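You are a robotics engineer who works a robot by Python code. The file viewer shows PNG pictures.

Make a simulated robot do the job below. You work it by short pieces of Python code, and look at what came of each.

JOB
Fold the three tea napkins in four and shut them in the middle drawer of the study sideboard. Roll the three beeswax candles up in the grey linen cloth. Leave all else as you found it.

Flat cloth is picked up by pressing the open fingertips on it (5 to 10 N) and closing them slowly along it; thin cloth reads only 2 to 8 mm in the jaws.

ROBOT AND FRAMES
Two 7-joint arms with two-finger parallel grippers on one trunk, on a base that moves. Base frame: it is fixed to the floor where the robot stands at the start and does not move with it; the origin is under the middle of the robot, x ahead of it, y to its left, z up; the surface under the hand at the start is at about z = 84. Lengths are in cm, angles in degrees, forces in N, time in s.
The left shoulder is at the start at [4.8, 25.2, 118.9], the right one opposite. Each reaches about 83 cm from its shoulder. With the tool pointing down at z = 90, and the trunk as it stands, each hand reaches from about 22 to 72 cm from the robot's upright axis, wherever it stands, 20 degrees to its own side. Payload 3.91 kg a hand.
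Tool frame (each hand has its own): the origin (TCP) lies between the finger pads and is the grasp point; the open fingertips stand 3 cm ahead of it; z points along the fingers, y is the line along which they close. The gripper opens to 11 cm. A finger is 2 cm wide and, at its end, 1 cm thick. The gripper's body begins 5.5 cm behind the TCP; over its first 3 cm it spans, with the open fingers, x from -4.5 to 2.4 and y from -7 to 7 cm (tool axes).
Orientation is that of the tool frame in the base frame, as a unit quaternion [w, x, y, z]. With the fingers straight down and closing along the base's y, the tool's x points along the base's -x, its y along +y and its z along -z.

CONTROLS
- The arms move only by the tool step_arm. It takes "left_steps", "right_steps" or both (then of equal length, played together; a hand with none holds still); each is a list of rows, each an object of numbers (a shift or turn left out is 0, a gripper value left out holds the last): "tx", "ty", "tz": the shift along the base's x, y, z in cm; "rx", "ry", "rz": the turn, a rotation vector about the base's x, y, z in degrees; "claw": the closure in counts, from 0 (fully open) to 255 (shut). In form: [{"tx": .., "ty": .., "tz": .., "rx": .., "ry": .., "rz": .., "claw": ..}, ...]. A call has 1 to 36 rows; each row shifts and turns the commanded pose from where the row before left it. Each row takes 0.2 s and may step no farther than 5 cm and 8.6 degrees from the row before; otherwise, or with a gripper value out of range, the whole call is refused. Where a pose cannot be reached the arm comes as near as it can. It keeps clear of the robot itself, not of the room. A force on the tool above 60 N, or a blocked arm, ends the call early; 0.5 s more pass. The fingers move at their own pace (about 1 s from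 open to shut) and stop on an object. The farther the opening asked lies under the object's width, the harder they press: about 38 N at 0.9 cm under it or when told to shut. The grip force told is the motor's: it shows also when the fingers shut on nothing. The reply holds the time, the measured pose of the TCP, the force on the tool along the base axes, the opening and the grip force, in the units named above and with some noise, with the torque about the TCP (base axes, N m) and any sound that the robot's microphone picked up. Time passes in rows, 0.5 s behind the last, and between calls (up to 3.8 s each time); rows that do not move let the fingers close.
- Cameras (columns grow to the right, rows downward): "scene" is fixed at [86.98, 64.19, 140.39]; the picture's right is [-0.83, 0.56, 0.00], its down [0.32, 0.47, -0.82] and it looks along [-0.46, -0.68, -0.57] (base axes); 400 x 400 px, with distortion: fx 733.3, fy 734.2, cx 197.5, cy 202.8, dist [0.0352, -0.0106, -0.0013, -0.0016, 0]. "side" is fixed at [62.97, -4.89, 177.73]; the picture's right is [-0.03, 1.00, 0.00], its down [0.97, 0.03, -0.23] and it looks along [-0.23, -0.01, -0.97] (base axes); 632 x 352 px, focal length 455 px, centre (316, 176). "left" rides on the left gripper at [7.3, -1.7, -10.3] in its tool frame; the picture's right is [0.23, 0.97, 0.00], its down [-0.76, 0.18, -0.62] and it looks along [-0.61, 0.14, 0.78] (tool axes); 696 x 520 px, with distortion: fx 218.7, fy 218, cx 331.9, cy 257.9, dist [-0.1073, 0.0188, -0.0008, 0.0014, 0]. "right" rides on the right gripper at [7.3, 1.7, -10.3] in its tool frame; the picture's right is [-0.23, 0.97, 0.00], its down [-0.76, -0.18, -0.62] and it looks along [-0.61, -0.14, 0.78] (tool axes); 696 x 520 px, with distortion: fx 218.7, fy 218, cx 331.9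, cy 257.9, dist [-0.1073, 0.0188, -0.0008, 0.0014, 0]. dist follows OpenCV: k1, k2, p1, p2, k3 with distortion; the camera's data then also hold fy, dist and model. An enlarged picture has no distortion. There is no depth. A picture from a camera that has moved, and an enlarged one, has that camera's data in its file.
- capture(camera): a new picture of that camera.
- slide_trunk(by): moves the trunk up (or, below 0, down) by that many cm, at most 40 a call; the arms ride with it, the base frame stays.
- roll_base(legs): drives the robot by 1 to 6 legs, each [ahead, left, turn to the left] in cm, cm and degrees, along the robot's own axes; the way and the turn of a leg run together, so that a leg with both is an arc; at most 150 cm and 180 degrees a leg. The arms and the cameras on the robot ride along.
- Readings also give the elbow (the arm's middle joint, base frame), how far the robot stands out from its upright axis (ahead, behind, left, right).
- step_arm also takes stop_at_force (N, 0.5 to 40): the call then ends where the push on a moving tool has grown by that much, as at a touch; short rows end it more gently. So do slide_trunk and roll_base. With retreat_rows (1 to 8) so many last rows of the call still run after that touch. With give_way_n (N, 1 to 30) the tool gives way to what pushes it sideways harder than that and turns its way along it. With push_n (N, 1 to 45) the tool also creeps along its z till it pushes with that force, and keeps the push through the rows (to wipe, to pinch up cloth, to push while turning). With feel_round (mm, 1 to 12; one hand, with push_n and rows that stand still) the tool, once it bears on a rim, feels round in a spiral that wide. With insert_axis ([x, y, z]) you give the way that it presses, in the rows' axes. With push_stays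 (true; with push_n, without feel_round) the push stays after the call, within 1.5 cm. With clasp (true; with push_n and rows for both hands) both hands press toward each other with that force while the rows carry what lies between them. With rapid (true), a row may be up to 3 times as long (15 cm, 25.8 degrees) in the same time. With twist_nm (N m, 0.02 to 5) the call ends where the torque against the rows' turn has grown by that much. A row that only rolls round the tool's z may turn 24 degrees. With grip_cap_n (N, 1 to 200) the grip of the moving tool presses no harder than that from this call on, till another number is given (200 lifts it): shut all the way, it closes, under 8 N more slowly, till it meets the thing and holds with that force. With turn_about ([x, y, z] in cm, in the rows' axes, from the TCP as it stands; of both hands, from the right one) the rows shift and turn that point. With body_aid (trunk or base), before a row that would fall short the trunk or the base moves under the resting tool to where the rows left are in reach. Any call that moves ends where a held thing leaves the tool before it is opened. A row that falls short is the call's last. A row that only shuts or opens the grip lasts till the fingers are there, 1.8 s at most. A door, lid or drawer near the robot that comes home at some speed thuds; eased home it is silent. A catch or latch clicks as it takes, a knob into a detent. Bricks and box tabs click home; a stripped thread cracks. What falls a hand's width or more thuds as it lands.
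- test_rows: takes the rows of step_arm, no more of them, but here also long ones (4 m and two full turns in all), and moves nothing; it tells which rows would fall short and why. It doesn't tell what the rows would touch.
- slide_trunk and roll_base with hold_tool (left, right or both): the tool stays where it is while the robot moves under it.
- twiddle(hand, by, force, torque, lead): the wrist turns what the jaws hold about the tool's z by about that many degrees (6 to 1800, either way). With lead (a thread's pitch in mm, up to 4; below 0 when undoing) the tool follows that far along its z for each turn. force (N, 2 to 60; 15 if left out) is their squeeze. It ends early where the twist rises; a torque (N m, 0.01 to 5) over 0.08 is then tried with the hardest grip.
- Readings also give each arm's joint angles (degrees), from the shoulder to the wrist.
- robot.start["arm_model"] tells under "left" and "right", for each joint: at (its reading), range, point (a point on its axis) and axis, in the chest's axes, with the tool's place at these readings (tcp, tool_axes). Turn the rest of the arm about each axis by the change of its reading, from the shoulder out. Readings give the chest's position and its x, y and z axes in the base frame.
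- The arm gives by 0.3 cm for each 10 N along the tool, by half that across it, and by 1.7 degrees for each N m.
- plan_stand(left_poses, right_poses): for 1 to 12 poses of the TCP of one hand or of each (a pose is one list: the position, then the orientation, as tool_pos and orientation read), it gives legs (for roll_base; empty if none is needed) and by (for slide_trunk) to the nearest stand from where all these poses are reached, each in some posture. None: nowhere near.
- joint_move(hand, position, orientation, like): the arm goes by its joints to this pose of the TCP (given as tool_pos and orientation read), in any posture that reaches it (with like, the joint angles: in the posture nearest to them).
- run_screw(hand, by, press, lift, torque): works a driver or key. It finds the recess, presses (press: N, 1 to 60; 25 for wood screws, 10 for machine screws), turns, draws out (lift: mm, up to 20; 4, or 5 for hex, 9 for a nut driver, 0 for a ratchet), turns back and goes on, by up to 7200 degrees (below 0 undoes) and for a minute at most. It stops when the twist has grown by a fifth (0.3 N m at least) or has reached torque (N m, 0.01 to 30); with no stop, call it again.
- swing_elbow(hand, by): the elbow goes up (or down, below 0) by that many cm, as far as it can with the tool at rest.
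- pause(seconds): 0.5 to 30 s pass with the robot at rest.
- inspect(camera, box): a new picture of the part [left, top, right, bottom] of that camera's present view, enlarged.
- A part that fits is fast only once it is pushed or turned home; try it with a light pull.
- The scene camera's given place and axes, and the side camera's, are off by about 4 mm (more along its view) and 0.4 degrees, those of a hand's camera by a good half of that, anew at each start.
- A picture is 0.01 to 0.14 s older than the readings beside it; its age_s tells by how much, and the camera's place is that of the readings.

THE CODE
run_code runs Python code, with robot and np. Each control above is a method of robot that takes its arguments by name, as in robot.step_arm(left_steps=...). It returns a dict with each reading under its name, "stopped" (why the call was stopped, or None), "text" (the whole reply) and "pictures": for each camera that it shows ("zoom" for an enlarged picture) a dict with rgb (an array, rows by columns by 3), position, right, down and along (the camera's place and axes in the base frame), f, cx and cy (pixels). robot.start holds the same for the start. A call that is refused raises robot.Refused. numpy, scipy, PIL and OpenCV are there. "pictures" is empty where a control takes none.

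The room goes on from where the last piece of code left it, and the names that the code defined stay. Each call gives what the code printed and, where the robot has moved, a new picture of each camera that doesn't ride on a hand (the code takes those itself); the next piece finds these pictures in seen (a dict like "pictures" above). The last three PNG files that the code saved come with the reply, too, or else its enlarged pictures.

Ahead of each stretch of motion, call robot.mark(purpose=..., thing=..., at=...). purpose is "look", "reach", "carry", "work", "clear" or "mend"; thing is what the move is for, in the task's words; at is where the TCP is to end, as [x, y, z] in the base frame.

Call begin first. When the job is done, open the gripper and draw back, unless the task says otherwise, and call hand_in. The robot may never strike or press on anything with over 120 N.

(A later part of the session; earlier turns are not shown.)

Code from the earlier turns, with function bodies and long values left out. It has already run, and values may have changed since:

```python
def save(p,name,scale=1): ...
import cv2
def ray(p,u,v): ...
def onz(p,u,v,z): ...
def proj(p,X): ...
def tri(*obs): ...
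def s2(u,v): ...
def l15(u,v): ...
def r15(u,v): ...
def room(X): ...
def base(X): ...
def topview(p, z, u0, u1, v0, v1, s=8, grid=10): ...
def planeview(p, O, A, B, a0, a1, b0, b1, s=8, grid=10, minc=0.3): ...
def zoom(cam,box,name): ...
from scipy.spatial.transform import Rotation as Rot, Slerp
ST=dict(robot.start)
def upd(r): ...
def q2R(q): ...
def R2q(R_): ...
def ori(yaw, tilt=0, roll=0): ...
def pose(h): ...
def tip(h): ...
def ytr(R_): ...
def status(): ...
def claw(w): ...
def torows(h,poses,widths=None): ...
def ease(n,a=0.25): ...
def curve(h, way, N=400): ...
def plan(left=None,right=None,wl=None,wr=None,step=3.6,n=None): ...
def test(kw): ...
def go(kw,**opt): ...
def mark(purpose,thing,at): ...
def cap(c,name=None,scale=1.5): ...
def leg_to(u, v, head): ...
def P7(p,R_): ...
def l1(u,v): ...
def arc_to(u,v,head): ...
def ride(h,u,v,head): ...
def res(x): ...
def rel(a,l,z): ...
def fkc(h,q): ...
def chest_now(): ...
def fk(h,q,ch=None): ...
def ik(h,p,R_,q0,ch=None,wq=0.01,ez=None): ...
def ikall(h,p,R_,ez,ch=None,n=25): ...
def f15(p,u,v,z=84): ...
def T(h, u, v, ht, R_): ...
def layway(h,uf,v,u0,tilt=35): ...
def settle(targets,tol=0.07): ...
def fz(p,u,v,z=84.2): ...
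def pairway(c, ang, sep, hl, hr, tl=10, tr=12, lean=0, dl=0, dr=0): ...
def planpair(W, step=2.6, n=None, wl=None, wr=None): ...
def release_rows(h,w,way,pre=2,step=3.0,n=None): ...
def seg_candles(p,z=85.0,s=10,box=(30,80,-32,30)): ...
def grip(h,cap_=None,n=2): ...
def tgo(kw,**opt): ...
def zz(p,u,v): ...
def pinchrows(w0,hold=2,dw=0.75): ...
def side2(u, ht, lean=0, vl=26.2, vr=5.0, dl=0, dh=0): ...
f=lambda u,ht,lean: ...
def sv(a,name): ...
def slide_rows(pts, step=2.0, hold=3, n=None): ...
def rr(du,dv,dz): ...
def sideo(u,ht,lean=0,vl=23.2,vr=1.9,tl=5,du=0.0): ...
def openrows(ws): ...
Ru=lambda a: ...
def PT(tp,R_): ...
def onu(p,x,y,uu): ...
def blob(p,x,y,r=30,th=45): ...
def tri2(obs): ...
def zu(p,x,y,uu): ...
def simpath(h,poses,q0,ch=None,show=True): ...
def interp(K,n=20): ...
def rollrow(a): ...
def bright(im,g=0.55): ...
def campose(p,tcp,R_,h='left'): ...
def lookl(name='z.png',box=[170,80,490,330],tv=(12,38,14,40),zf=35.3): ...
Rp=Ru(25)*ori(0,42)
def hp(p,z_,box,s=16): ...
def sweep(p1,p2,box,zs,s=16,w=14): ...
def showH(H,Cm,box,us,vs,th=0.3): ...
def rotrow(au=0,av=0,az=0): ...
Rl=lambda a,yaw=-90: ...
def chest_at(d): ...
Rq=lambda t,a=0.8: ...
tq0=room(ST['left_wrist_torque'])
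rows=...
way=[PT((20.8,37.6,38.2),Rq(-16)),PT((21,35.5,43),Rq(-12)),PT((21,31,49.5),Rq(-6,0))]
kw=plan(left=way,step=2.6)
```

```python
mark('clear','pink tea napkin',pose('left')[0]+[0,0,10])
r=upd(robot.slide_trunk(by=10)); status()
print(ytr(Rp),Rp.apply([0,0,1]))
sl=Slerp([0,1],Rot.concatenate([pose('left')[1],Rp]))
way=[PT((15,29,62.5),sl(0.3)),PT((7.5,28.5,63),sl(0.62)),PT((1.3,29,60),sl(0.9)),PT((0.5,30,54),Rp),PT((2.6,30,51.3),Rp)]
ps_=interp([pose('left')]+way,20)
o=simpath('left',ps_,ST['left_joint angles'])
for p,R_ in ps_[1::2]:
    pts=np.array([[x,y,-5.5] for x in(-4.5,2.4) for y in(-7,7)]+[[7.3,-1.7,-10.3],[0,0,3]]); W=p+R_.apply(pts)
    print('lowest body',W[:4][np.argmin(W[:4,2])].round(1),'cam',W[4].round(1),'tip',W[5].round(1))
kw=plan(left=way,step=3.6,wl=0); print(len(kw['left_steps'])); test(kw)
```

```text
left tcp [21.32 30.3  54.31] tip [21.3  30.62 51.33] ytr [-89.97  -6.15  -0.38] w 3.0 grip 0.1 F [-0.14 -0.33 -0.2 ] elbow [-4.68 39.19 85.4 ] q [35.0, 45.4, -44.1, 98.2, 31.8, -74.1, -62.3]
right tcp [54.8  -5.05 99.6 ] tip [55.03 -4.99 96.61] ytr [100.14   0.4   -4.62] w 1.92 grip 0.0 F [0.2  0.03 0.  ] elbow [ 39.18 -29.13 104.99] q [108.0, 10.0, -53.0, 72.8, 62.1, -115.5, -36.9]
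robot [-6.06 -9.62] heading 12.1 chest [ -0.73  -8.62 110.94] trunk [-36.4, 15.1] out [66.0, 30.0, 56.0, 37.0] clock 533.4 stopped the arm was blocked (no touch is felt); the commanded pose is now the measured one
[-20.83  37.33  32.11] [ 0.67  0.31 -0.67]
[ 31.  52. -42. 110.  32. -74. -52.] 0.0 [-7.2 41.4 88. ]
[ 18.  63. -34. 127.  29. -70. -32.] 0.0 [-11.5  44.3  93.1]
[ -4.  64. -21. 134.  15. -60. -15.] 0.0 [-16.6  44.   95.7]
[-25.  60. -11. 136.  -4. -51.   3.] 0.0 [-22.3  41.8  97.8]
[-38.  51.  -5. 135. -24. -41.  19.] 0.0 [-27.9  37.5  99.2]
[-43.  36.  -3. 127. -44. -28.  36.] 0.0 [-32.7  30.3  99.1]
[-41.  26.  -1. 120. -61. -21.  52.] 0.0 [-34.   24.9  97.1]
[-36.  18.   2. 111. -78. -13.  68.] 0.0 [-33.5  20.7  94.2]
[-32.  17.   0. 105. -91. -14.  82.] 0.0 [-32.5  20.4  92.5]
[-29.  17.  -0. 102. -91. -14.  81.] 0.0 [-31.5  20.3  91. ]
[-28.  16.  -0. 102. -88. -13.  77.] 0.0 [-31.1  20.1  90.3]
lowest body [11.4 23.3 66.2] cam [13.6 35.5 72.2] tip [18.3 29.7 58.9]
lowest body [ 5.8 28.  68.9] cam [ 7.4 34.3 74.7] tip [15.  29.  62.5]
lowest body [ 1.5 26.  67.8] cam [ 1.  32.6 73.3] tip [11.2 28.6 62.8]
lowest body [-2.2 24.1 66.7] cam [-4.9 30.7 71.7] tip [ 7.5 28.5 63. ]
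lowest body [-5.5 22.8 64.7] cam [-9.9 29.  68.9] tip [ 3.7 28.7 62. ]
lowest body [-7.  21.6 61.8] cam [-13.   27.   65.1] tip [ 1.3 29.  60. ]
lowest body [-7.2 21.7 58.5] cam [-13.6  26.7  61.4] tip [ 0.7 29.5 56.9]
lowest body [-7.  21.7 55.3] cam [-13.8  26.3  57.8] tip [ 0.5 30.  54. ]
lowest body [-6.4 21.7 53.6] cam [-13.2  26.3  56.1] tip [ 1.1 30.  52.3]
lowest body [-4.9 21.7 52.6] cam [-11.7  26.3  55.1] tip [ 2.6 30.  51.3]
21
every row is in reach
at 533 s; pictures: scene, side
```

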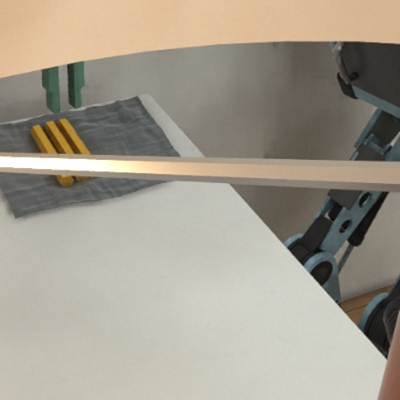

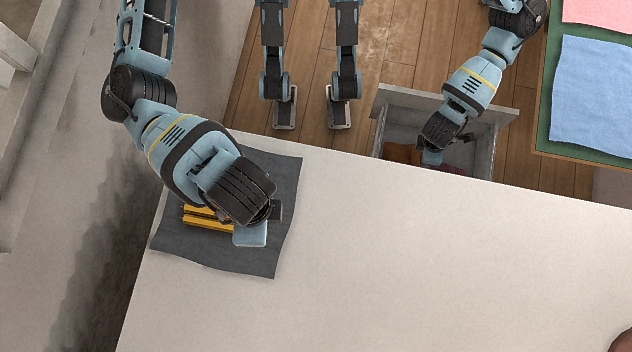

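```python
print(r['text'])
z=zoom('side',[470,0,600,90],'z.png')
for nm,(x,y) in dict(a=(548,20),b=(541,80),c=(535,150)).items(): print(nm,[room(onz(seen['side'],x,y,zz)).round(1) for zz in(84,86.5)])
pr=cap('right','right.png',1.5)
pl=cap('left'); sv(cv2.resize(bright(pl['rgb'],0.7),None,fx=1.5,fy=1.5,interpolation=cv2.INTER_CUBIC),'left.png')
```

```text
clock: 533.4
left_tool_pos: [26.28, 26.12, 54.31]
left_orientation: [-0.037, 0.765, 0.642, 0.039]
left_wrist_force: [-0.2, -0.3, -0.2]
left_wrist_torque: [0.03, -0.02, -0.01]
left_width: 3.0
left_grasp_force: 0.1
left_joint angles: [35.0, 45.4, -44.1, 98.2, 31.8, -74.1, -62.3]
left_elbow: [2.22, 39.41, 85.4]
right_tool_pos: [53.08, -14.53, 99.6]
right_orientation: [-0.031, 0.707, -0.706, 0.026]
right_wrist_force: [0.2, 0.0, 0.0]
right_wrist_torque: [0.01, 0.03, 0.01]
right_width: 1.92
right_grasp_force: 0.0
right_joint angles: [108.0, 10.0, -53.0, 72.8, 62.1, -115.5, -36.9]
right_elbow: [33.5, -35.51, 104.99]
the left forearm leant on something, up to 45 N
trunk travel left (down, up): [-36.4, 15.1]
robot x, y, heading: [-7.65, -8.42, 2.1]
stands out: [66.0, 30.0, 56.0, 37.0]
chest position: [-2.22, -8.36, 110.94]
chest axes: [[0.8672, 0.0334, -0.4968], [-0.0377, 0.9993, 0.0013], [0.4965, 0.0176, 0.8679]]
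stops so far: 3
stopped: the arm was blocked (no touch is felt); the commanded pose is now the measured one
a [array([-5.5, 46.6, 84. ]), array([-3.6, 45.5, 86.5])]
b [array([ 9.8, 46.4, 84. ]), array([11.2, 45.3, 86.5])]
c [array([26.3, 46.6, 84. ]), array([27.3, 45.5, 86.5])]
at 533 s; pictures: z.png, right.png, left.png
```

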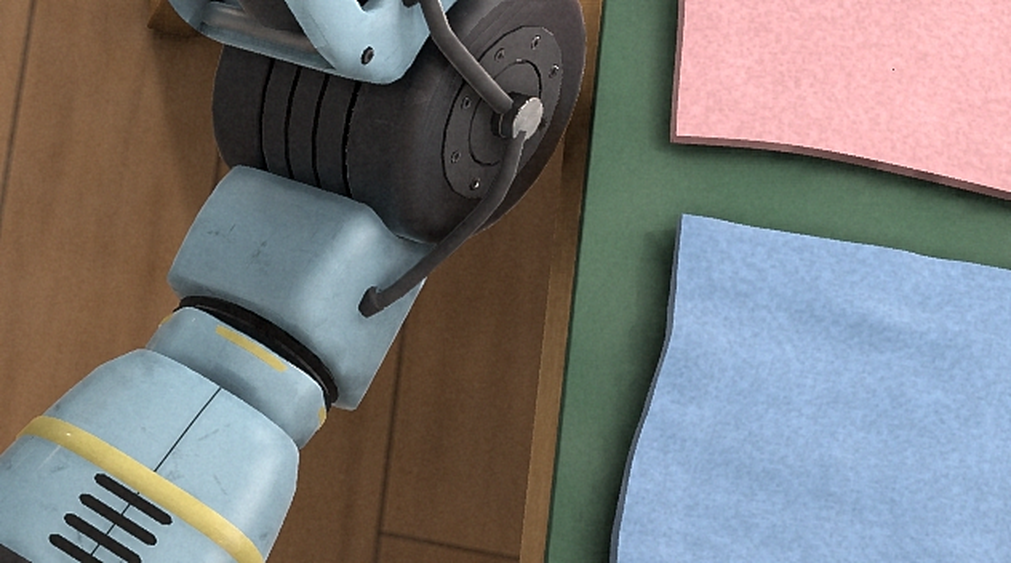

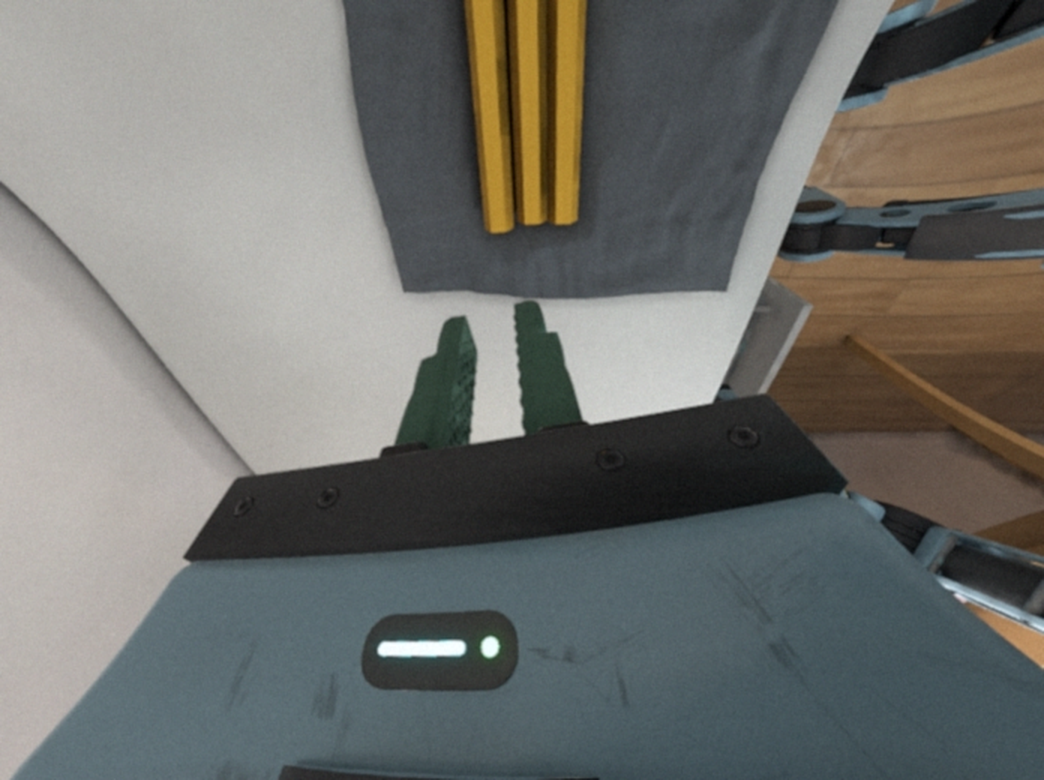

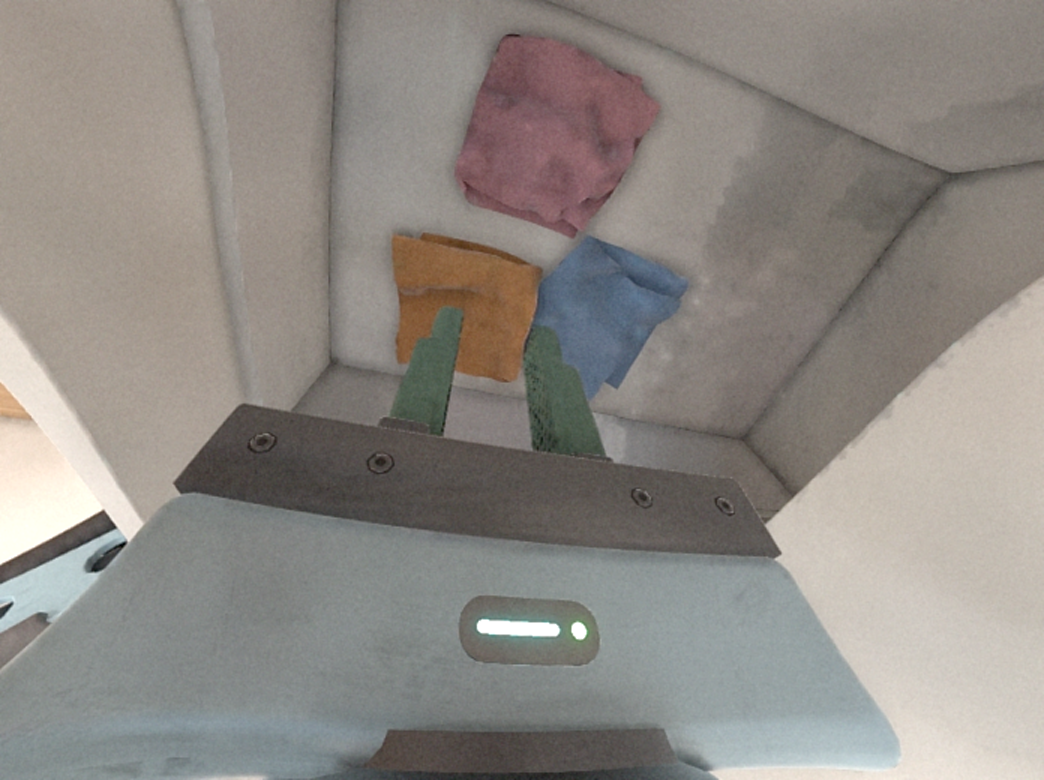

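```python
mark('mend','left elbow at the green desk',pose('left')[0])
r=upd(robot.swing_elbow(hand='left',by=-3)); print(room(ST['left_elbow']),ST['left_joint angles'],r['stopped'],[l for l in r['text'].split('\n') if 'leant' in l])
if room(ST['left_elbow'])[1]<36.5 and not r['stopped']:
    mark('clear','pink tea napkin',pose('left')[0]+[0,0,8.5])
    r=upd(robot.slide_trunk(by=8.5)); status(); print([l for l in r['text'].split('\n') if 'leant' in l])
```

```text
[-6.96 35.85 82.7 ] [27.5, 38.2, -30.6, 98.3, 26.2, -78.8, -71.2] None ['the left forearm leant on something, up to 10 N']
left tcp [21.24 30.31 62.65] tip [21.2  30.61 59.67] ytr [-89.99  -5.87  -0.76] w 3.0 grip 0.0 F [ 0.28  0.15 -0.2 ] elbow [-5.54 37.53 93.51] q [28.3, 42.0, -42.6, 93.0, 31.9, -74.6, -66.1]
right tcp [ 54.74  -4.97 107.95] tip [ 54.97  -4.91 104.96] ytr [99.98  0.41 -4.62] w 1.92 grip 0.1 F [ 0.32 -0.65  0.3 ] elbow [ 36.59 -27.75 113.7 ] q [98.2, 6.4, -49.1, 65.5, 55.3, -114.9, -43.1]
robot [-6.06 -9.62] heading 12.1 chest [ -3.08  -9.03 119.77] trunk [-44.9, 6.6] out [66.0, 28.0, 54.0, 35.0] clock 535.9 stopped None
[]
at 536 s; pictures: scene, side
```

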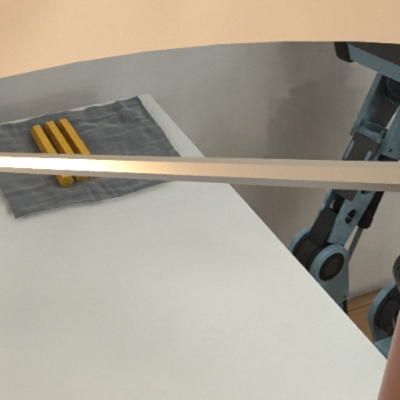

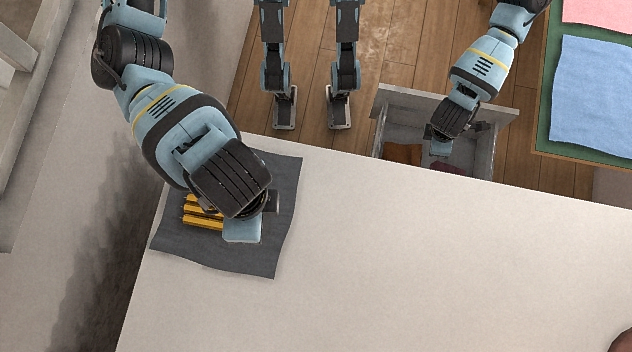

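```python
wayA=[PT((13,28.3,60.8),Rl(-4)),PT((4,26.4,60),Rl(-14)),PT((1.4,26,56.3),Rl(-20)),PT((2.2,26,53),Rl(-23))]
wayB=[PT((15,26,53),Rl(-36)),PT((33,26,53),Rl(-50))]
oA=simpath('left',interp([pose('left')]+wayA,12),ST['left_joint angles'])
oB=simpath('left',interp([wayA[-1]]+wayB,10),oA[-1][0])
kw=plan(left=wayA,step=3.2,wl=0); print(len(kw['left_steps'])); test(kw)
```

```text
[ 24.  47. -43.  99.  33. -71. -63.] 0.0 [-7.8 39.  94.9]
[ 17.  56. -47. 108.  32. -61. -55.] 0.0 [-11.4  41.8  98.4]
[  9.  63. -55. 115.  13. -48. -35.] 0.0 [-14.4  43.6 101.9]
[  4.  64. -59. 113.  -6. -42. -21.] 0.0 [-16.1  43.4 102.5]
[  1.  60. -60. 106. -19. -37. -11.] 0.0 [-17.2  42.  100.9]
[  2.  57. -61. 100. -25. -34.  -7.] 0.0 [-17.2  40.8  99.3]
[  3.  55. -61.  97. -27. -32.  -6.] 0.0 [-17.2  40.1  98.5]
[  3.  54. -59.  96. -29. -31.  -5.] 0.0 [-16.9  39.7  97.9]
[  6.  51. -57.  93. -32. -29.  -5.] 0.0 [-15.9  38.7  96.3]
[ 10.  46. -54.  89. -34. -26.  -5.] 0.0 [-14.3  37.2  94.4]
[ 14.  40. -50.  82. -38. -21.  -6.] 0.0 [-12.   35.   92.1]
[ 20.  32. -45.  71. -44. -14.  -6.] 0.0 [-8.4 31.7 89.6]
[ 23.  26. -40.  64. -51.  -9.  -4.] 0.0 [-5.9 29.3 88.4]
11
every row is in reach
at 536 s; pictures: scene, side
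```

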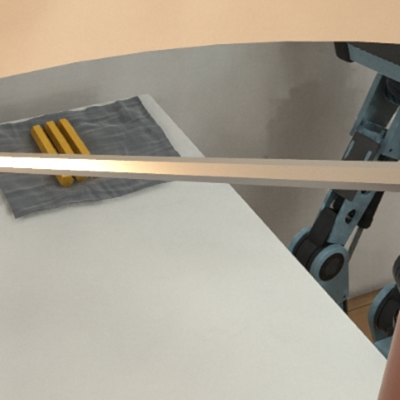

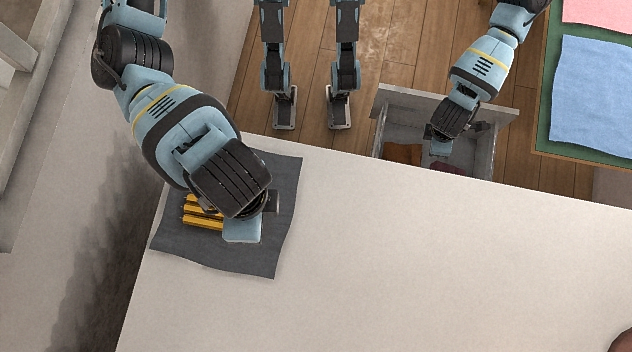

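```python
def leant(r): return [l for l in r['text'].split('\n') if 'leant' in l or 'sound' in l or 'heard' in l or 'touch' in l]
mark('reach','middle drawer',wayA[-1][0])
r=go(kw); status(); print(leant(r))
pl=cap('left'); sv(cv2.resize(bright(pl['rgb'],0.7),None,fx=1.5,fy=1.5,interpolation=cv2.INTER_CUBIC),'left.png')
```

```text
left tcp [ 1.09 26.06 55.91] tip [ 2.28 26.05 53.15] ytr [-90.18   0.14  23.21] w 0.0 grip 28.5 F [ 0.4  -0.54 -0.1 ] elbow [-23.4   35.16  97.52] q [-14.8, 44.8, -32.6, 97.4, -12.4, -26.1, -37.9]
right tcp [ 54.73  -4.96 108.12] tip [ 54.98  -4.9  105.13] ytr [99.98  0.41 -4.78] w 1.92 grip 0.0 F [ 0.33 -0.14  0.1 ] elbow [ 36.6  -27.73 113.8 ] q [98.3, 6.5, -49.1, 65.6, 55.4, -115.0, -43.0]
robot [-6.06 -9.62] heading 12.1 chest [ -3.11  -9.02 119.77] trunk [-44.9, 6.6] out [66.0, 28.0, 56.0, 35.0] clock 538.6 stopped None
[]
at 539 s; pictures: scene, side, left.png
```

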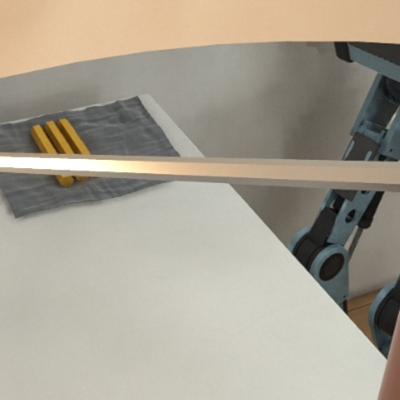

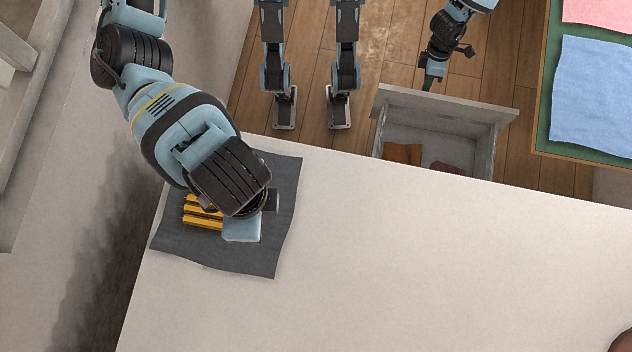

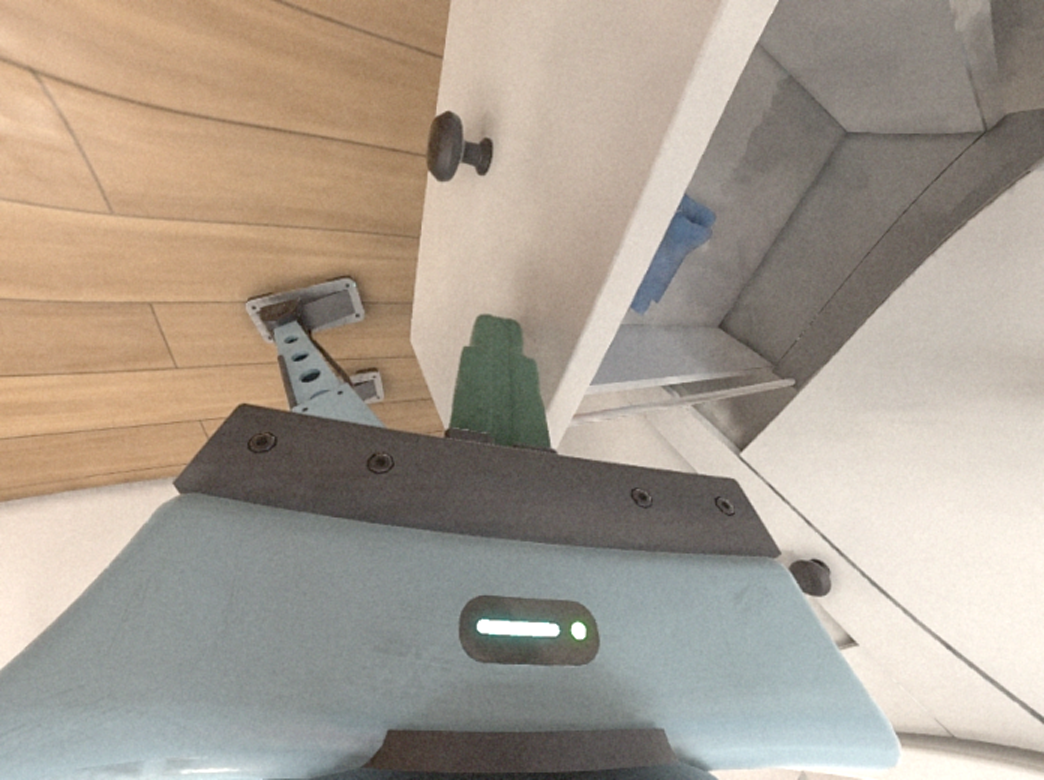

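```python
wayB=[PT((15,26,53),Rl(-36)),PT((32.8,26,53),Rl(-50))]
kw=plan(left=wayB,step=1.9); print(len(kw['left_steps']))
mark('work','middle drawer',PT((35.9,26,53),Rl(-50))[0])
r=tgo(kw); status(); print(leant(r))
pl=cap('left'); sv(cv2.resize(bright(pl['rgb'],0.7),None,fx=1.5,fy=1.5,interpolation=cv2.INTER_CUBIC),'left.png')
```

```text
20
left tcp [29.78 25.9  54.66] tip [32.05 25.89 52.7 ] ytr [-90.12   0.17  49.18] w 0.0 grip 28.6 F [-15.19  -3.1    2.3 ] elbow [-7.58 27.3  87.6 ] q [18.8, 22.2, -29.8, 64.5, -22.5, -6.2, -40.9]
right tcp [ 54.66  -5.   108.16] tip [ 54.9   -4.93 105.17] ytr [99.98  0.41 -4.78] w 1.92 grip 0.0 F [ 0.21 -0.06  0.  ] elbow [ 36.6  -27.73 113.8 ] q [98.4, 6.4, -49.1, 65.5, 55.3, -114.9, -43.1]
robot [-6.06 -9.62] heading 12.1 chest [ -3.21  -9.03 119.77] trunk [-44.9, 6.6] out [66.0, 28.0, 44.0, 35.0] clock 543.0 stopped None
[]
at 543 s; pictures: scene, side, left.png
```

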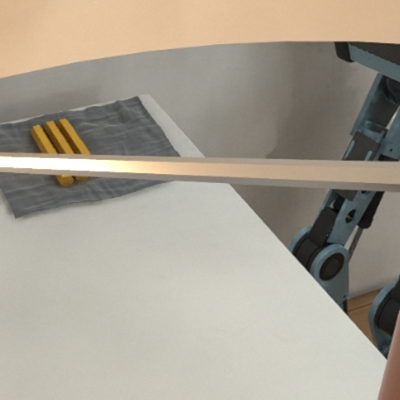

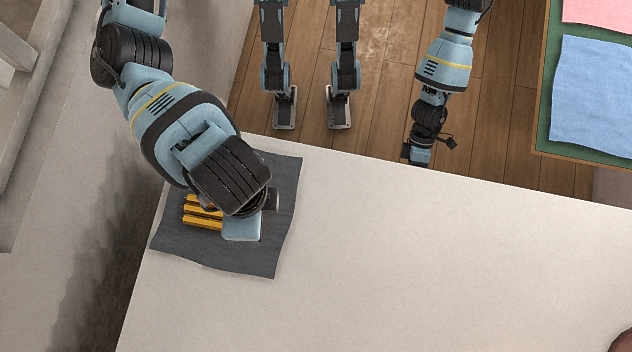

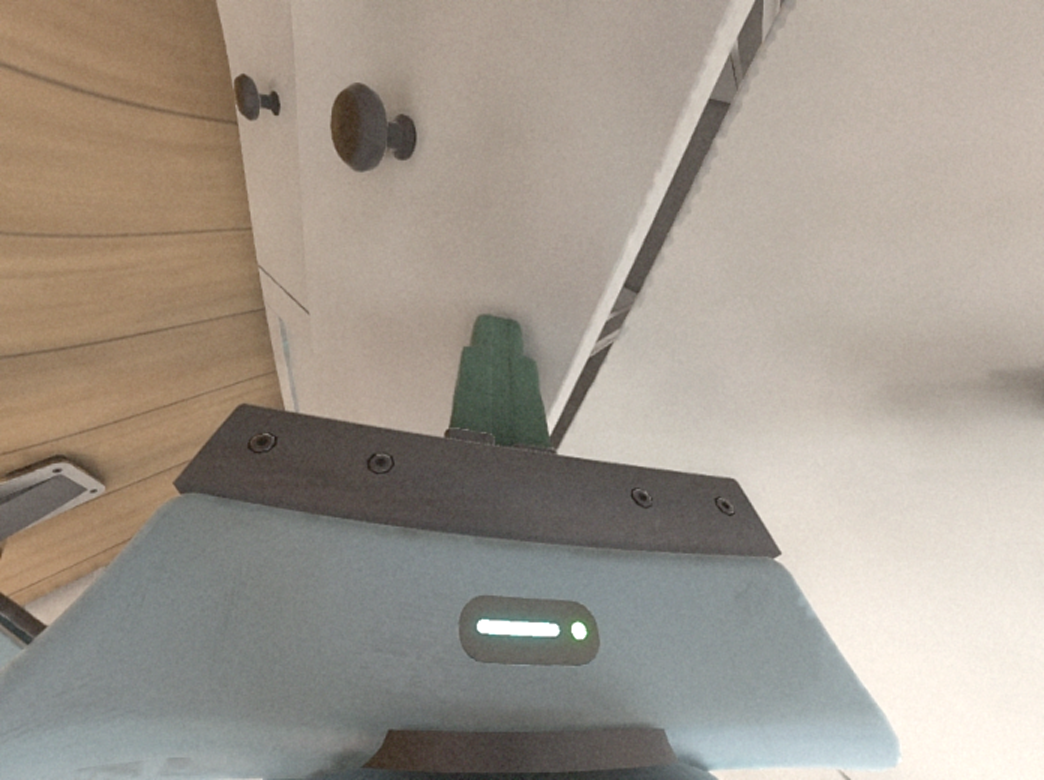

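```python
r=upd(robot.step_arm(left_steps=[rr(0.5,0,0) for _ in range(12)],stop_at_force=12)); status(); print(leant(r)); print([l for l in r['text'].split('\n')][-6:])
pl=cap('left'); sv(cv2.resize(bright(pl['rgb'],0.9),None,fx=1.5,fy=1.5,interpolation=cv2.INTER_CUBIC),'left.png')
```

```text
left tcp [33.03 25.97 54.67] tip [35.32 25.98 52.73] ytr [-89.83  -0.1   49.67] w 0.0 grip 28.6 F [-4.08 -1.64  0.5 ] elbow [-4.52 26.74 87.5 ] q [24.0, 20.1, -31.1, 58.9, -22.4, -5.6, -40.8]
right tcp [ 54.72  -5.01 108.09] tip [ 54.96  -4.94 105.1 ] ytr [99.98  0.41 -4.78] w 1.92 grip 0.1 F [-0.06 -0.21 -0.1 ] elbow [ 36.58 -27.77 113.71] q [98.3, 6.4, -49.1, 65.5, 55.3, -114.9, -43.1]
robot [-6.04 -9.63] heading 12.0 chest [ -3.13  -9.04 119.76] trunk [-44.9, 6.6] out [66.0, 28.0, 43.0, 35.0] clock 545.3 stopped stopped in row 9 (left hand): the force on the tool changed by as much as was asked; the commanded pose now lies on the row's line, as far along as the tool got
['heard: click']
['stands out: [66.0, 28.0, 43.0, 35.0]', 'chest position: [-4.66, -8.36, 119.76]', 'chest axes: [[0.9341, 0.0349, -0.3554], [-0.0373, 0.9993, 0.0001], [0.3551, 0.0132, 0.9347]]', 'heard: click', 'stops so far: 3', "stopped in row 9 (left hand): the force on the tool changed by as much as was asked; the commanded pose now lies on the row's line, as far along as the tool got"]
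at 545 s; pictures: scene, side, left.png
```

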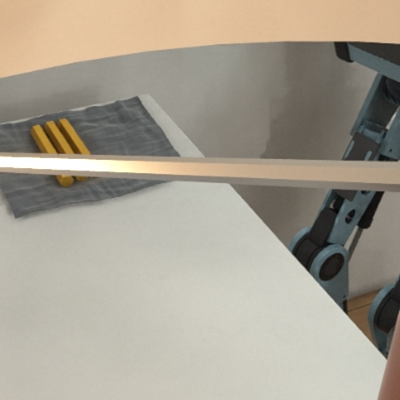

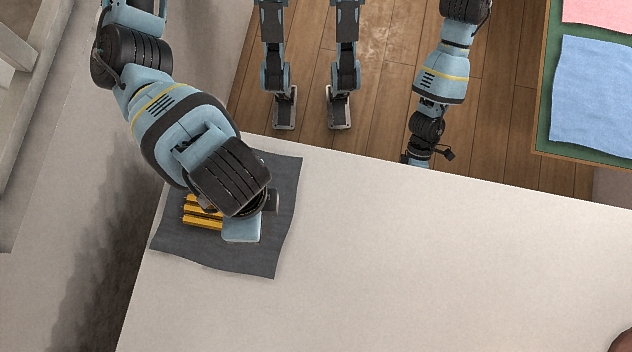

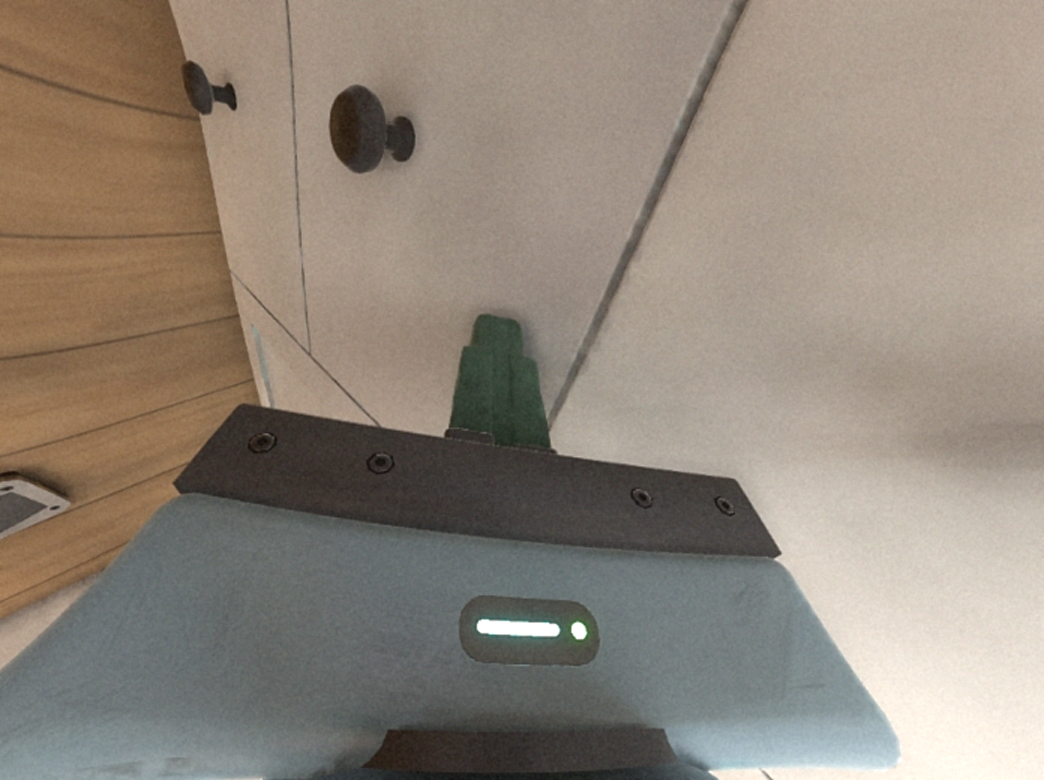

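```python
pr=cap('right')
z=zoom('right',[290,60,410,160],'z.png')
z2=zoom('scene',[20,110,120,200],'z2.png')
tv=topview(pr,84.1,32,70,-34,4,s=20,grid=5); sv(bright(tv,0.7),'tv.png')
```

```text
at 545 s; pictures: z.png, z2.png, tv.png
```

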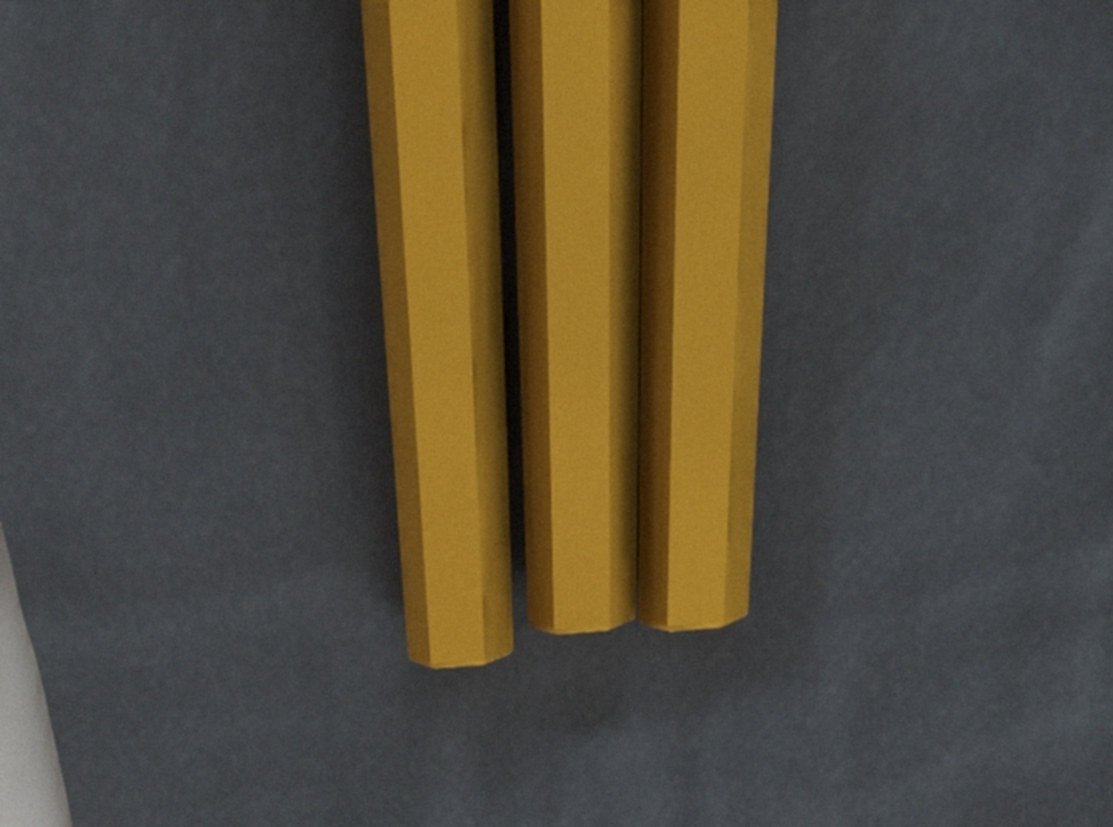

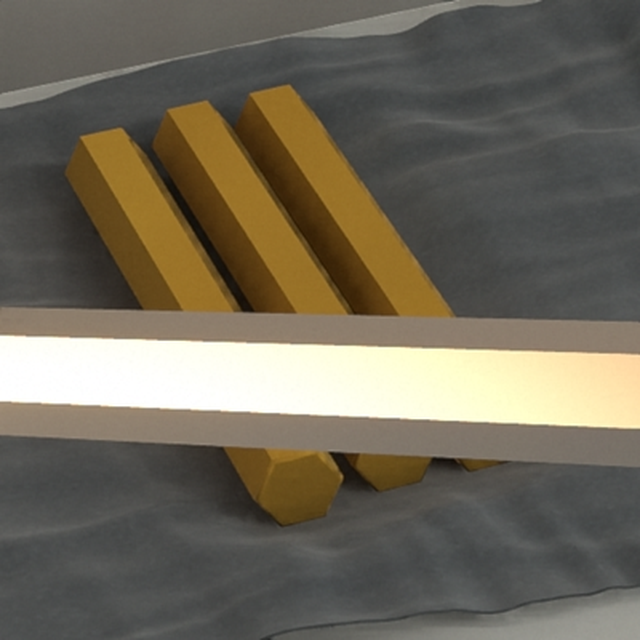

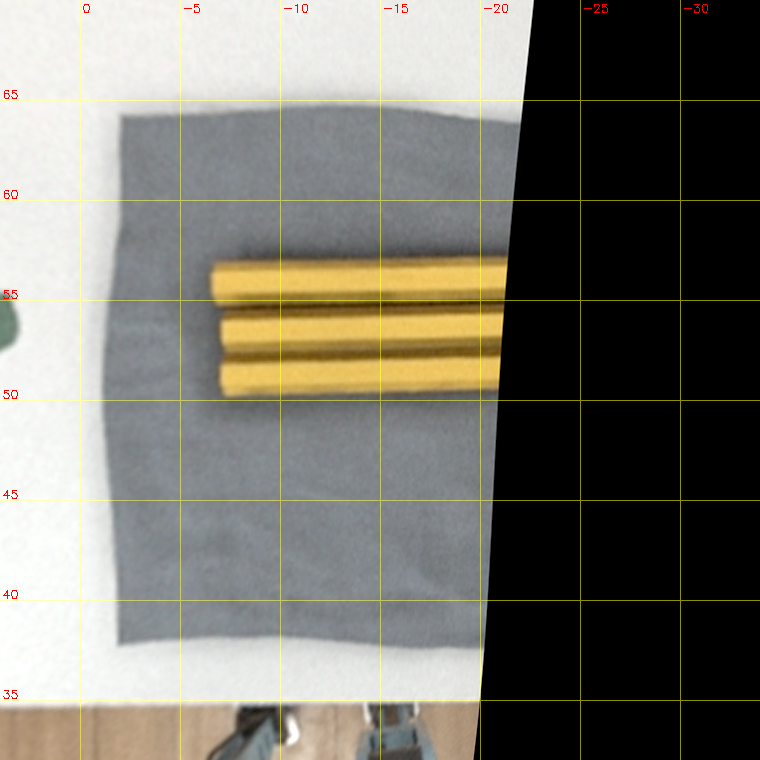

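```python
way=[PT((31,25.5,54),Rl(-44)),PT((25,23.5,60),Rl(-22)),PT((22.5,22,68),Rl(-8))]
o=simpath('left',interp([pose('left')]+way,8),ST['left_joint angles'])
kw=plan(left=way,step=3.6)
for i,rw in enumerate(kw['left_steps']):
    if i>=2: rw['claw']=claw(3.2)
mark('clear','middle drawer',way[-1][0])
r=tgo(kw); status(); print(leant(r))
pl=cap('left'); sv(cv2.resize(bright(pl['rgb'],0.9),None,fx=1.5,fy=1.5,interpolation=cv2.INTER_CUBIC),'left.png')
```

```text
[ 23.  24. -35.  64. -19. -10. -40.] 0.0 [-5.6 28.2 88. ]
[ 20.  31. -40.  77.  -6. -21. -46.] 0.0 [-8.1 31.4 89.4]
[ 20.  40. -43.  98.  14. -49. -54.] 0.0 [-9.  35.6 92.1]
[ 26.  45. -47. 110.  26. -69. -52.] 0.0 [-7.1 38.4 94.3]
[ 35.  49. -54. 115.  34. -76. -47.] 0.0 [-4.3 40.6 96.6]
left tcp [22.08 21.95 71.23] tip [22.52 21.94 68.26] ytr [-89.82   0.17   8.4 ] w 3.18 grip 0.0 F [ 0.63 -0.09 -0.3 ] elbow [-4.61 40.42 96.29] q [33.7, 48.6, -52.5, 115.3, 33.2, -76.3, -47.7]
right tcp [ 54.74  -4.95 108.08] tip [ 54.98  -4.89 105.09] ytr [100.14   0.4   -4.78] w 1.92 grip 0.1 F [ 0.13 -0.18  0.2 ] elbow [ 36.6  -27.75 113.81] q [98.3, 6.4, -49.1, 65.5, 55.3, -114.9, -43.1]
robot [-6.06 -9.62] heading 12.1 chest [ -3.1   -9.03 119.76] trunk [-44.9, 6.6] out [66.0, 28.0, 56.0, 35.0] clock 547.6 stopped None
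[]
at 548 s; pictures: scene, side, left.png
```

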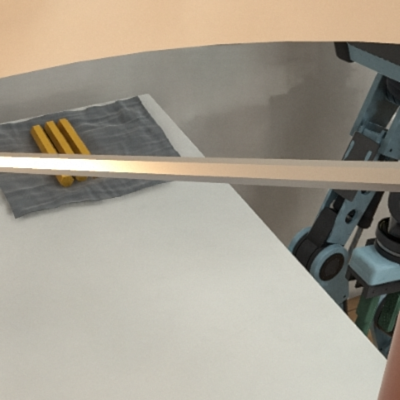

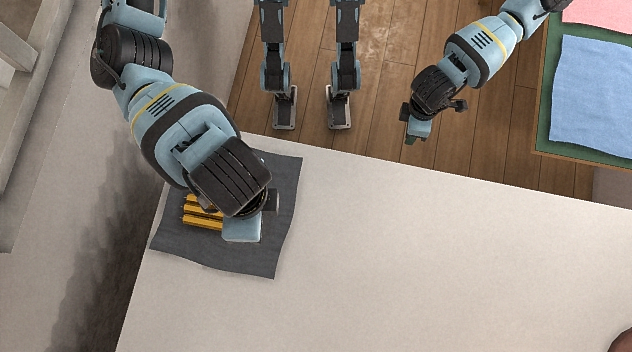

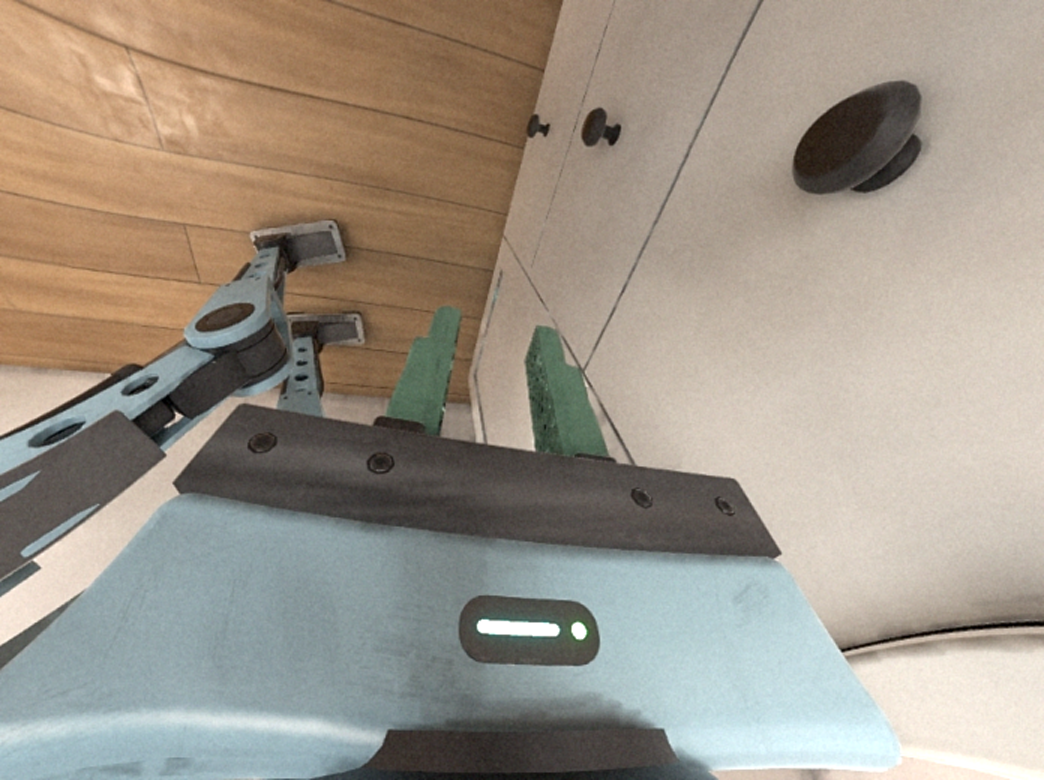

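```python
way=[PT((23,22.3,79),Rl(-10,-87)),PT((27,22.8,88.5),Rl(-14,-84)),PT((35,23.4,92.5),Rl(-10,-80)),PT((43,24,93),Rl(-4,-78))]
o=simpath('left',interp([pose('left')]+way,8),ST['left_joint angles'])
kw=plan(left=way,step=3.8)
mark('reach','grey linen cloth',way[-1][0])
r=tgo(kw); status(); print(leant(r))
print(arc_to(2.5,12,0), ride('left',2.5,12,0), ride('right',2.5,12,0))
```

```text
[ 36.  52. -49. 124.  37. -83. -44.] 0.0 [-4.5 41.9 98. ]
[ 43.  54. -42. 135.  48. -95. -39.] 0.0 [ -2.2  43.4 100.5]
[  54.   43.  -33.  127.   54. -110.  -41.] 0.0 [ 4.4 40.5 99.1]
[  68.   34.  -38.  105.   54. -113.  -46.] 0.0 [ 12.1  37.2 101.3]
[  74.   28.  -40.   92.   53. -113.  -51.] 0.0 [ 15.4  35.2 102.8]
left tcp [42.85 24.02 95.98] tip [43.06 24.02 92.99] ytr [-78.12   0.71   3.88] w 3.18 grip 0.0 F [ 0.   0.  -0.1] elbow [ 15.24  38.34 107.4 ] q [83.3, 35.4, -56.3, 91.5, 65.0, -103.0, -44.7]
right tcp [ 54.73  -4.96 108.09] tip [ 54.98  -4.9  105.1 ] ytr [99.98  0.41 -4.78] w 1.92 grip 0.0 F [0.2  0.03 0.1 ] elbow [ 36.5  -27.74 113.82] q [98.2, 6.4, -49.2, 65.5, 55.3, -114.8, -43.1]
robot [-6.06 -9.62] heading 12.1 chest [ -3.15  -9.01 119.83] trunk [-44.9, 6.6] out [66.0, 28.0, 51.0, 35.0] clock 550.7 stopped None
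[]
[10.8238322731596, 20.636380429746247, -12.139999999999999] [57.4  34.6  95.98] [ 62.92   3.77 108.09]
at 551 s; pictures: scene, side
```

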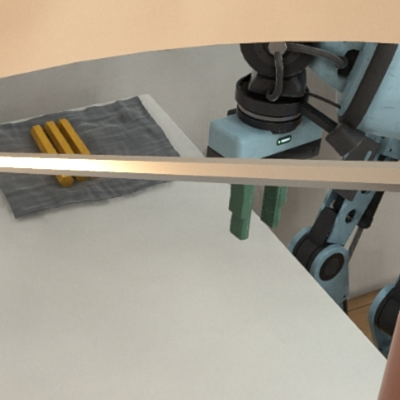

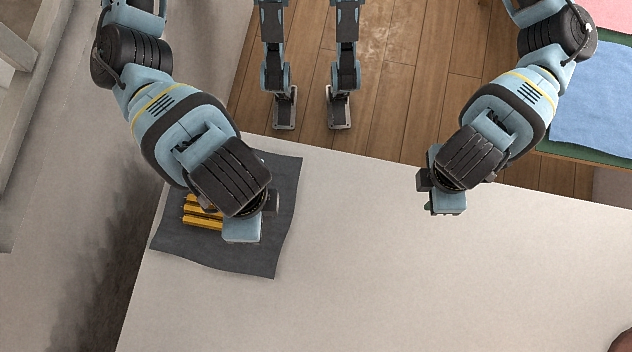

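```python
mark('reach','grey linen cloth',ride('right',2.5,12,0))
r=upd(robot.roll_base(legs=[arc_to(2.5,12,0)])); status(); print(leant(r))
ps=cap('side'); sv(bright(topview(ps,84.1,30,72,-36,32,s=12,grid=5),0.8),'tv.png')
```

```text
left tcp [57.72 34.29 95.94] tip [57.93 34.25 92.95] ytr [-90.46   0.69   4.05] w 3.18 grip 0.0 F [ 0.48 -0.42  0.  ] elbow [ 33.74  54.22 107.4 ] q [83.2, 35.4, -56.2, 91.6, 65.0, -103.0, -44.6]
right tcp [ 63.14   3.41 108.08] tip [ 63.39   3.42 105.09] ytr [87.79  0.43 -4.76] w 1.92 grip 0.1 F [ 0.02 -0.1   0.1 ] elbow [ 40.43 -14.99 113.8 ] q [98.2, 6.4, -49.1, 65.5, 55.3, -114.8, -43.1]
robot [ 2.91 11.69] heading -0.3 chest [  5.73  11.85 119.83] trunk [-44.9, 6.5] out [66.0, 28.0, 51.0, 35.0] clock 553.4 stopped None
[]
at 553 s; pictures: scene, side, tv.png
```

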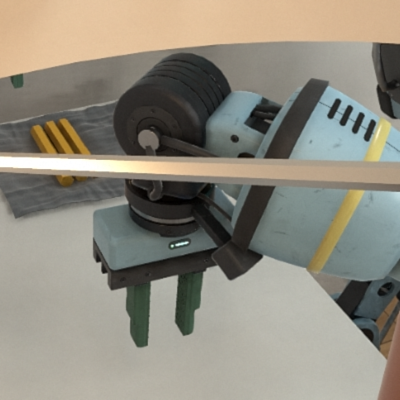

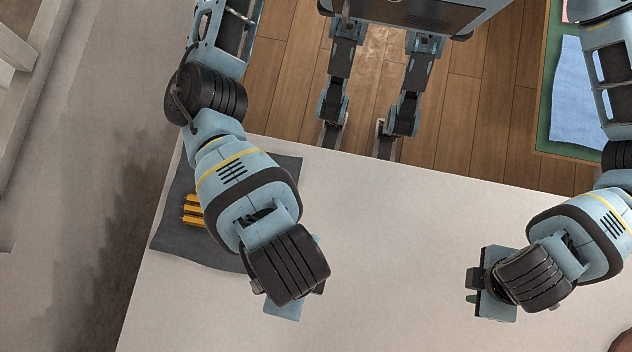

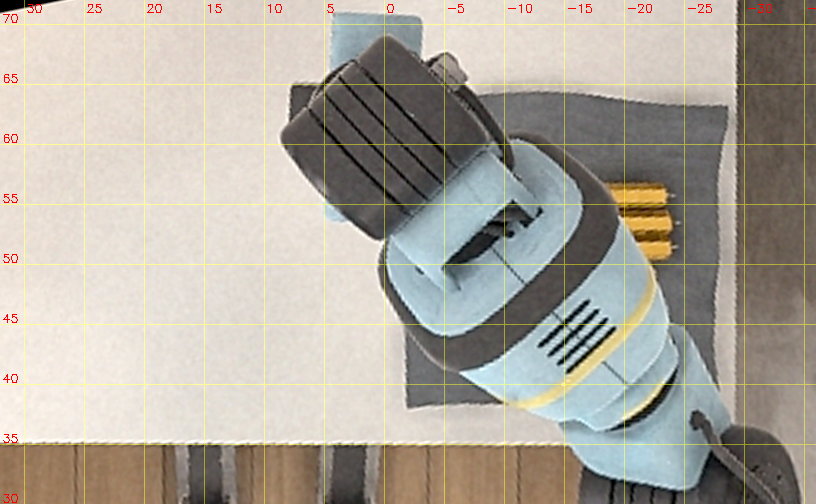

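```python
wr_=[T('right',57,-1.5,9,ori(90,0,-2)),T('right',53.5,-3.7,3.2,ori(90,0)),T('right',53.4,-3.8,0.9,ori(90,0))]
wl_=[PT((59,39.5,92.5),Rl(-3))]
o=simpath('right',interp([pose('right')]+wr_,6),ST['right_joint angles'])
kw=plan(left=wl_,right=wr_,step=3.2)
mark('reach','grey linen cloth',wr_[-1][0])
r=tgo(kw); status(); print(leant(r)); tqr=room(ST['right_wrist_torque'])
pr=cap('right'); sv(cv2.resize(bright(pr['rgb'],0.8),None,fx=1.5,fy=1.5,interpolation=cv2.INTER_CUBIC),'right.png')
sv(bright(topview(pr,84.1,35,70,-30,4,s=20,grid=5),0.8),'tv.png')
```

```text
[  88.   15.  -51.   80.   57. -114.  -40.] 0.0 [ 38.4 -19.6 108.1]
[  74.   23.  -50.   93.   54. -111.  -39.] 0.0 [ 34.1 -24.1 101.9]
[  69.   23.  -49.   94.   51. -109.  -41.] 0.0 [ 32.2 -24.6  99.6]
[  68.   23.  -48.   93.   50. -108.  -42.] 0.0 [ 31.8 -24.4  99.1]
left tcp [58.81 39.52 95.6 ] tip [58.97 39.5  92.6 ] ytr [-89.87   0.31   3.04] w 3.18 grip 0.1 F [ 0.3  -0.56 -0.1 ] elbow [ 32.59  56.23 108.09] q [83.0, 39.6, -55.1, 87.5, 65.9, -101.7, -51.6]
right tcp [53.37 -3.87 87.98] tip [53.38 -3.86 84.98] ytr [89.9   0.26 -0.22] w 1.92 grip 0.1 F [ 0.12 -0.08  0.1 ] elbow [ 34.25 -28.19 105.7 ] q [82.1, 31.0, -70.7, 93.2, 65.9, -94.4, -33.0]
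robot [ 2.92 11.7 ] heading -0.3 chest [  5.69  11.81 119.91] trunk [-44.9, 6.5] out [61.0, 28.0, 53.0, 48.0] clock 555.9 stopped None
[]
at 556 s; pictures: scene, side, right.png, tv.png
```

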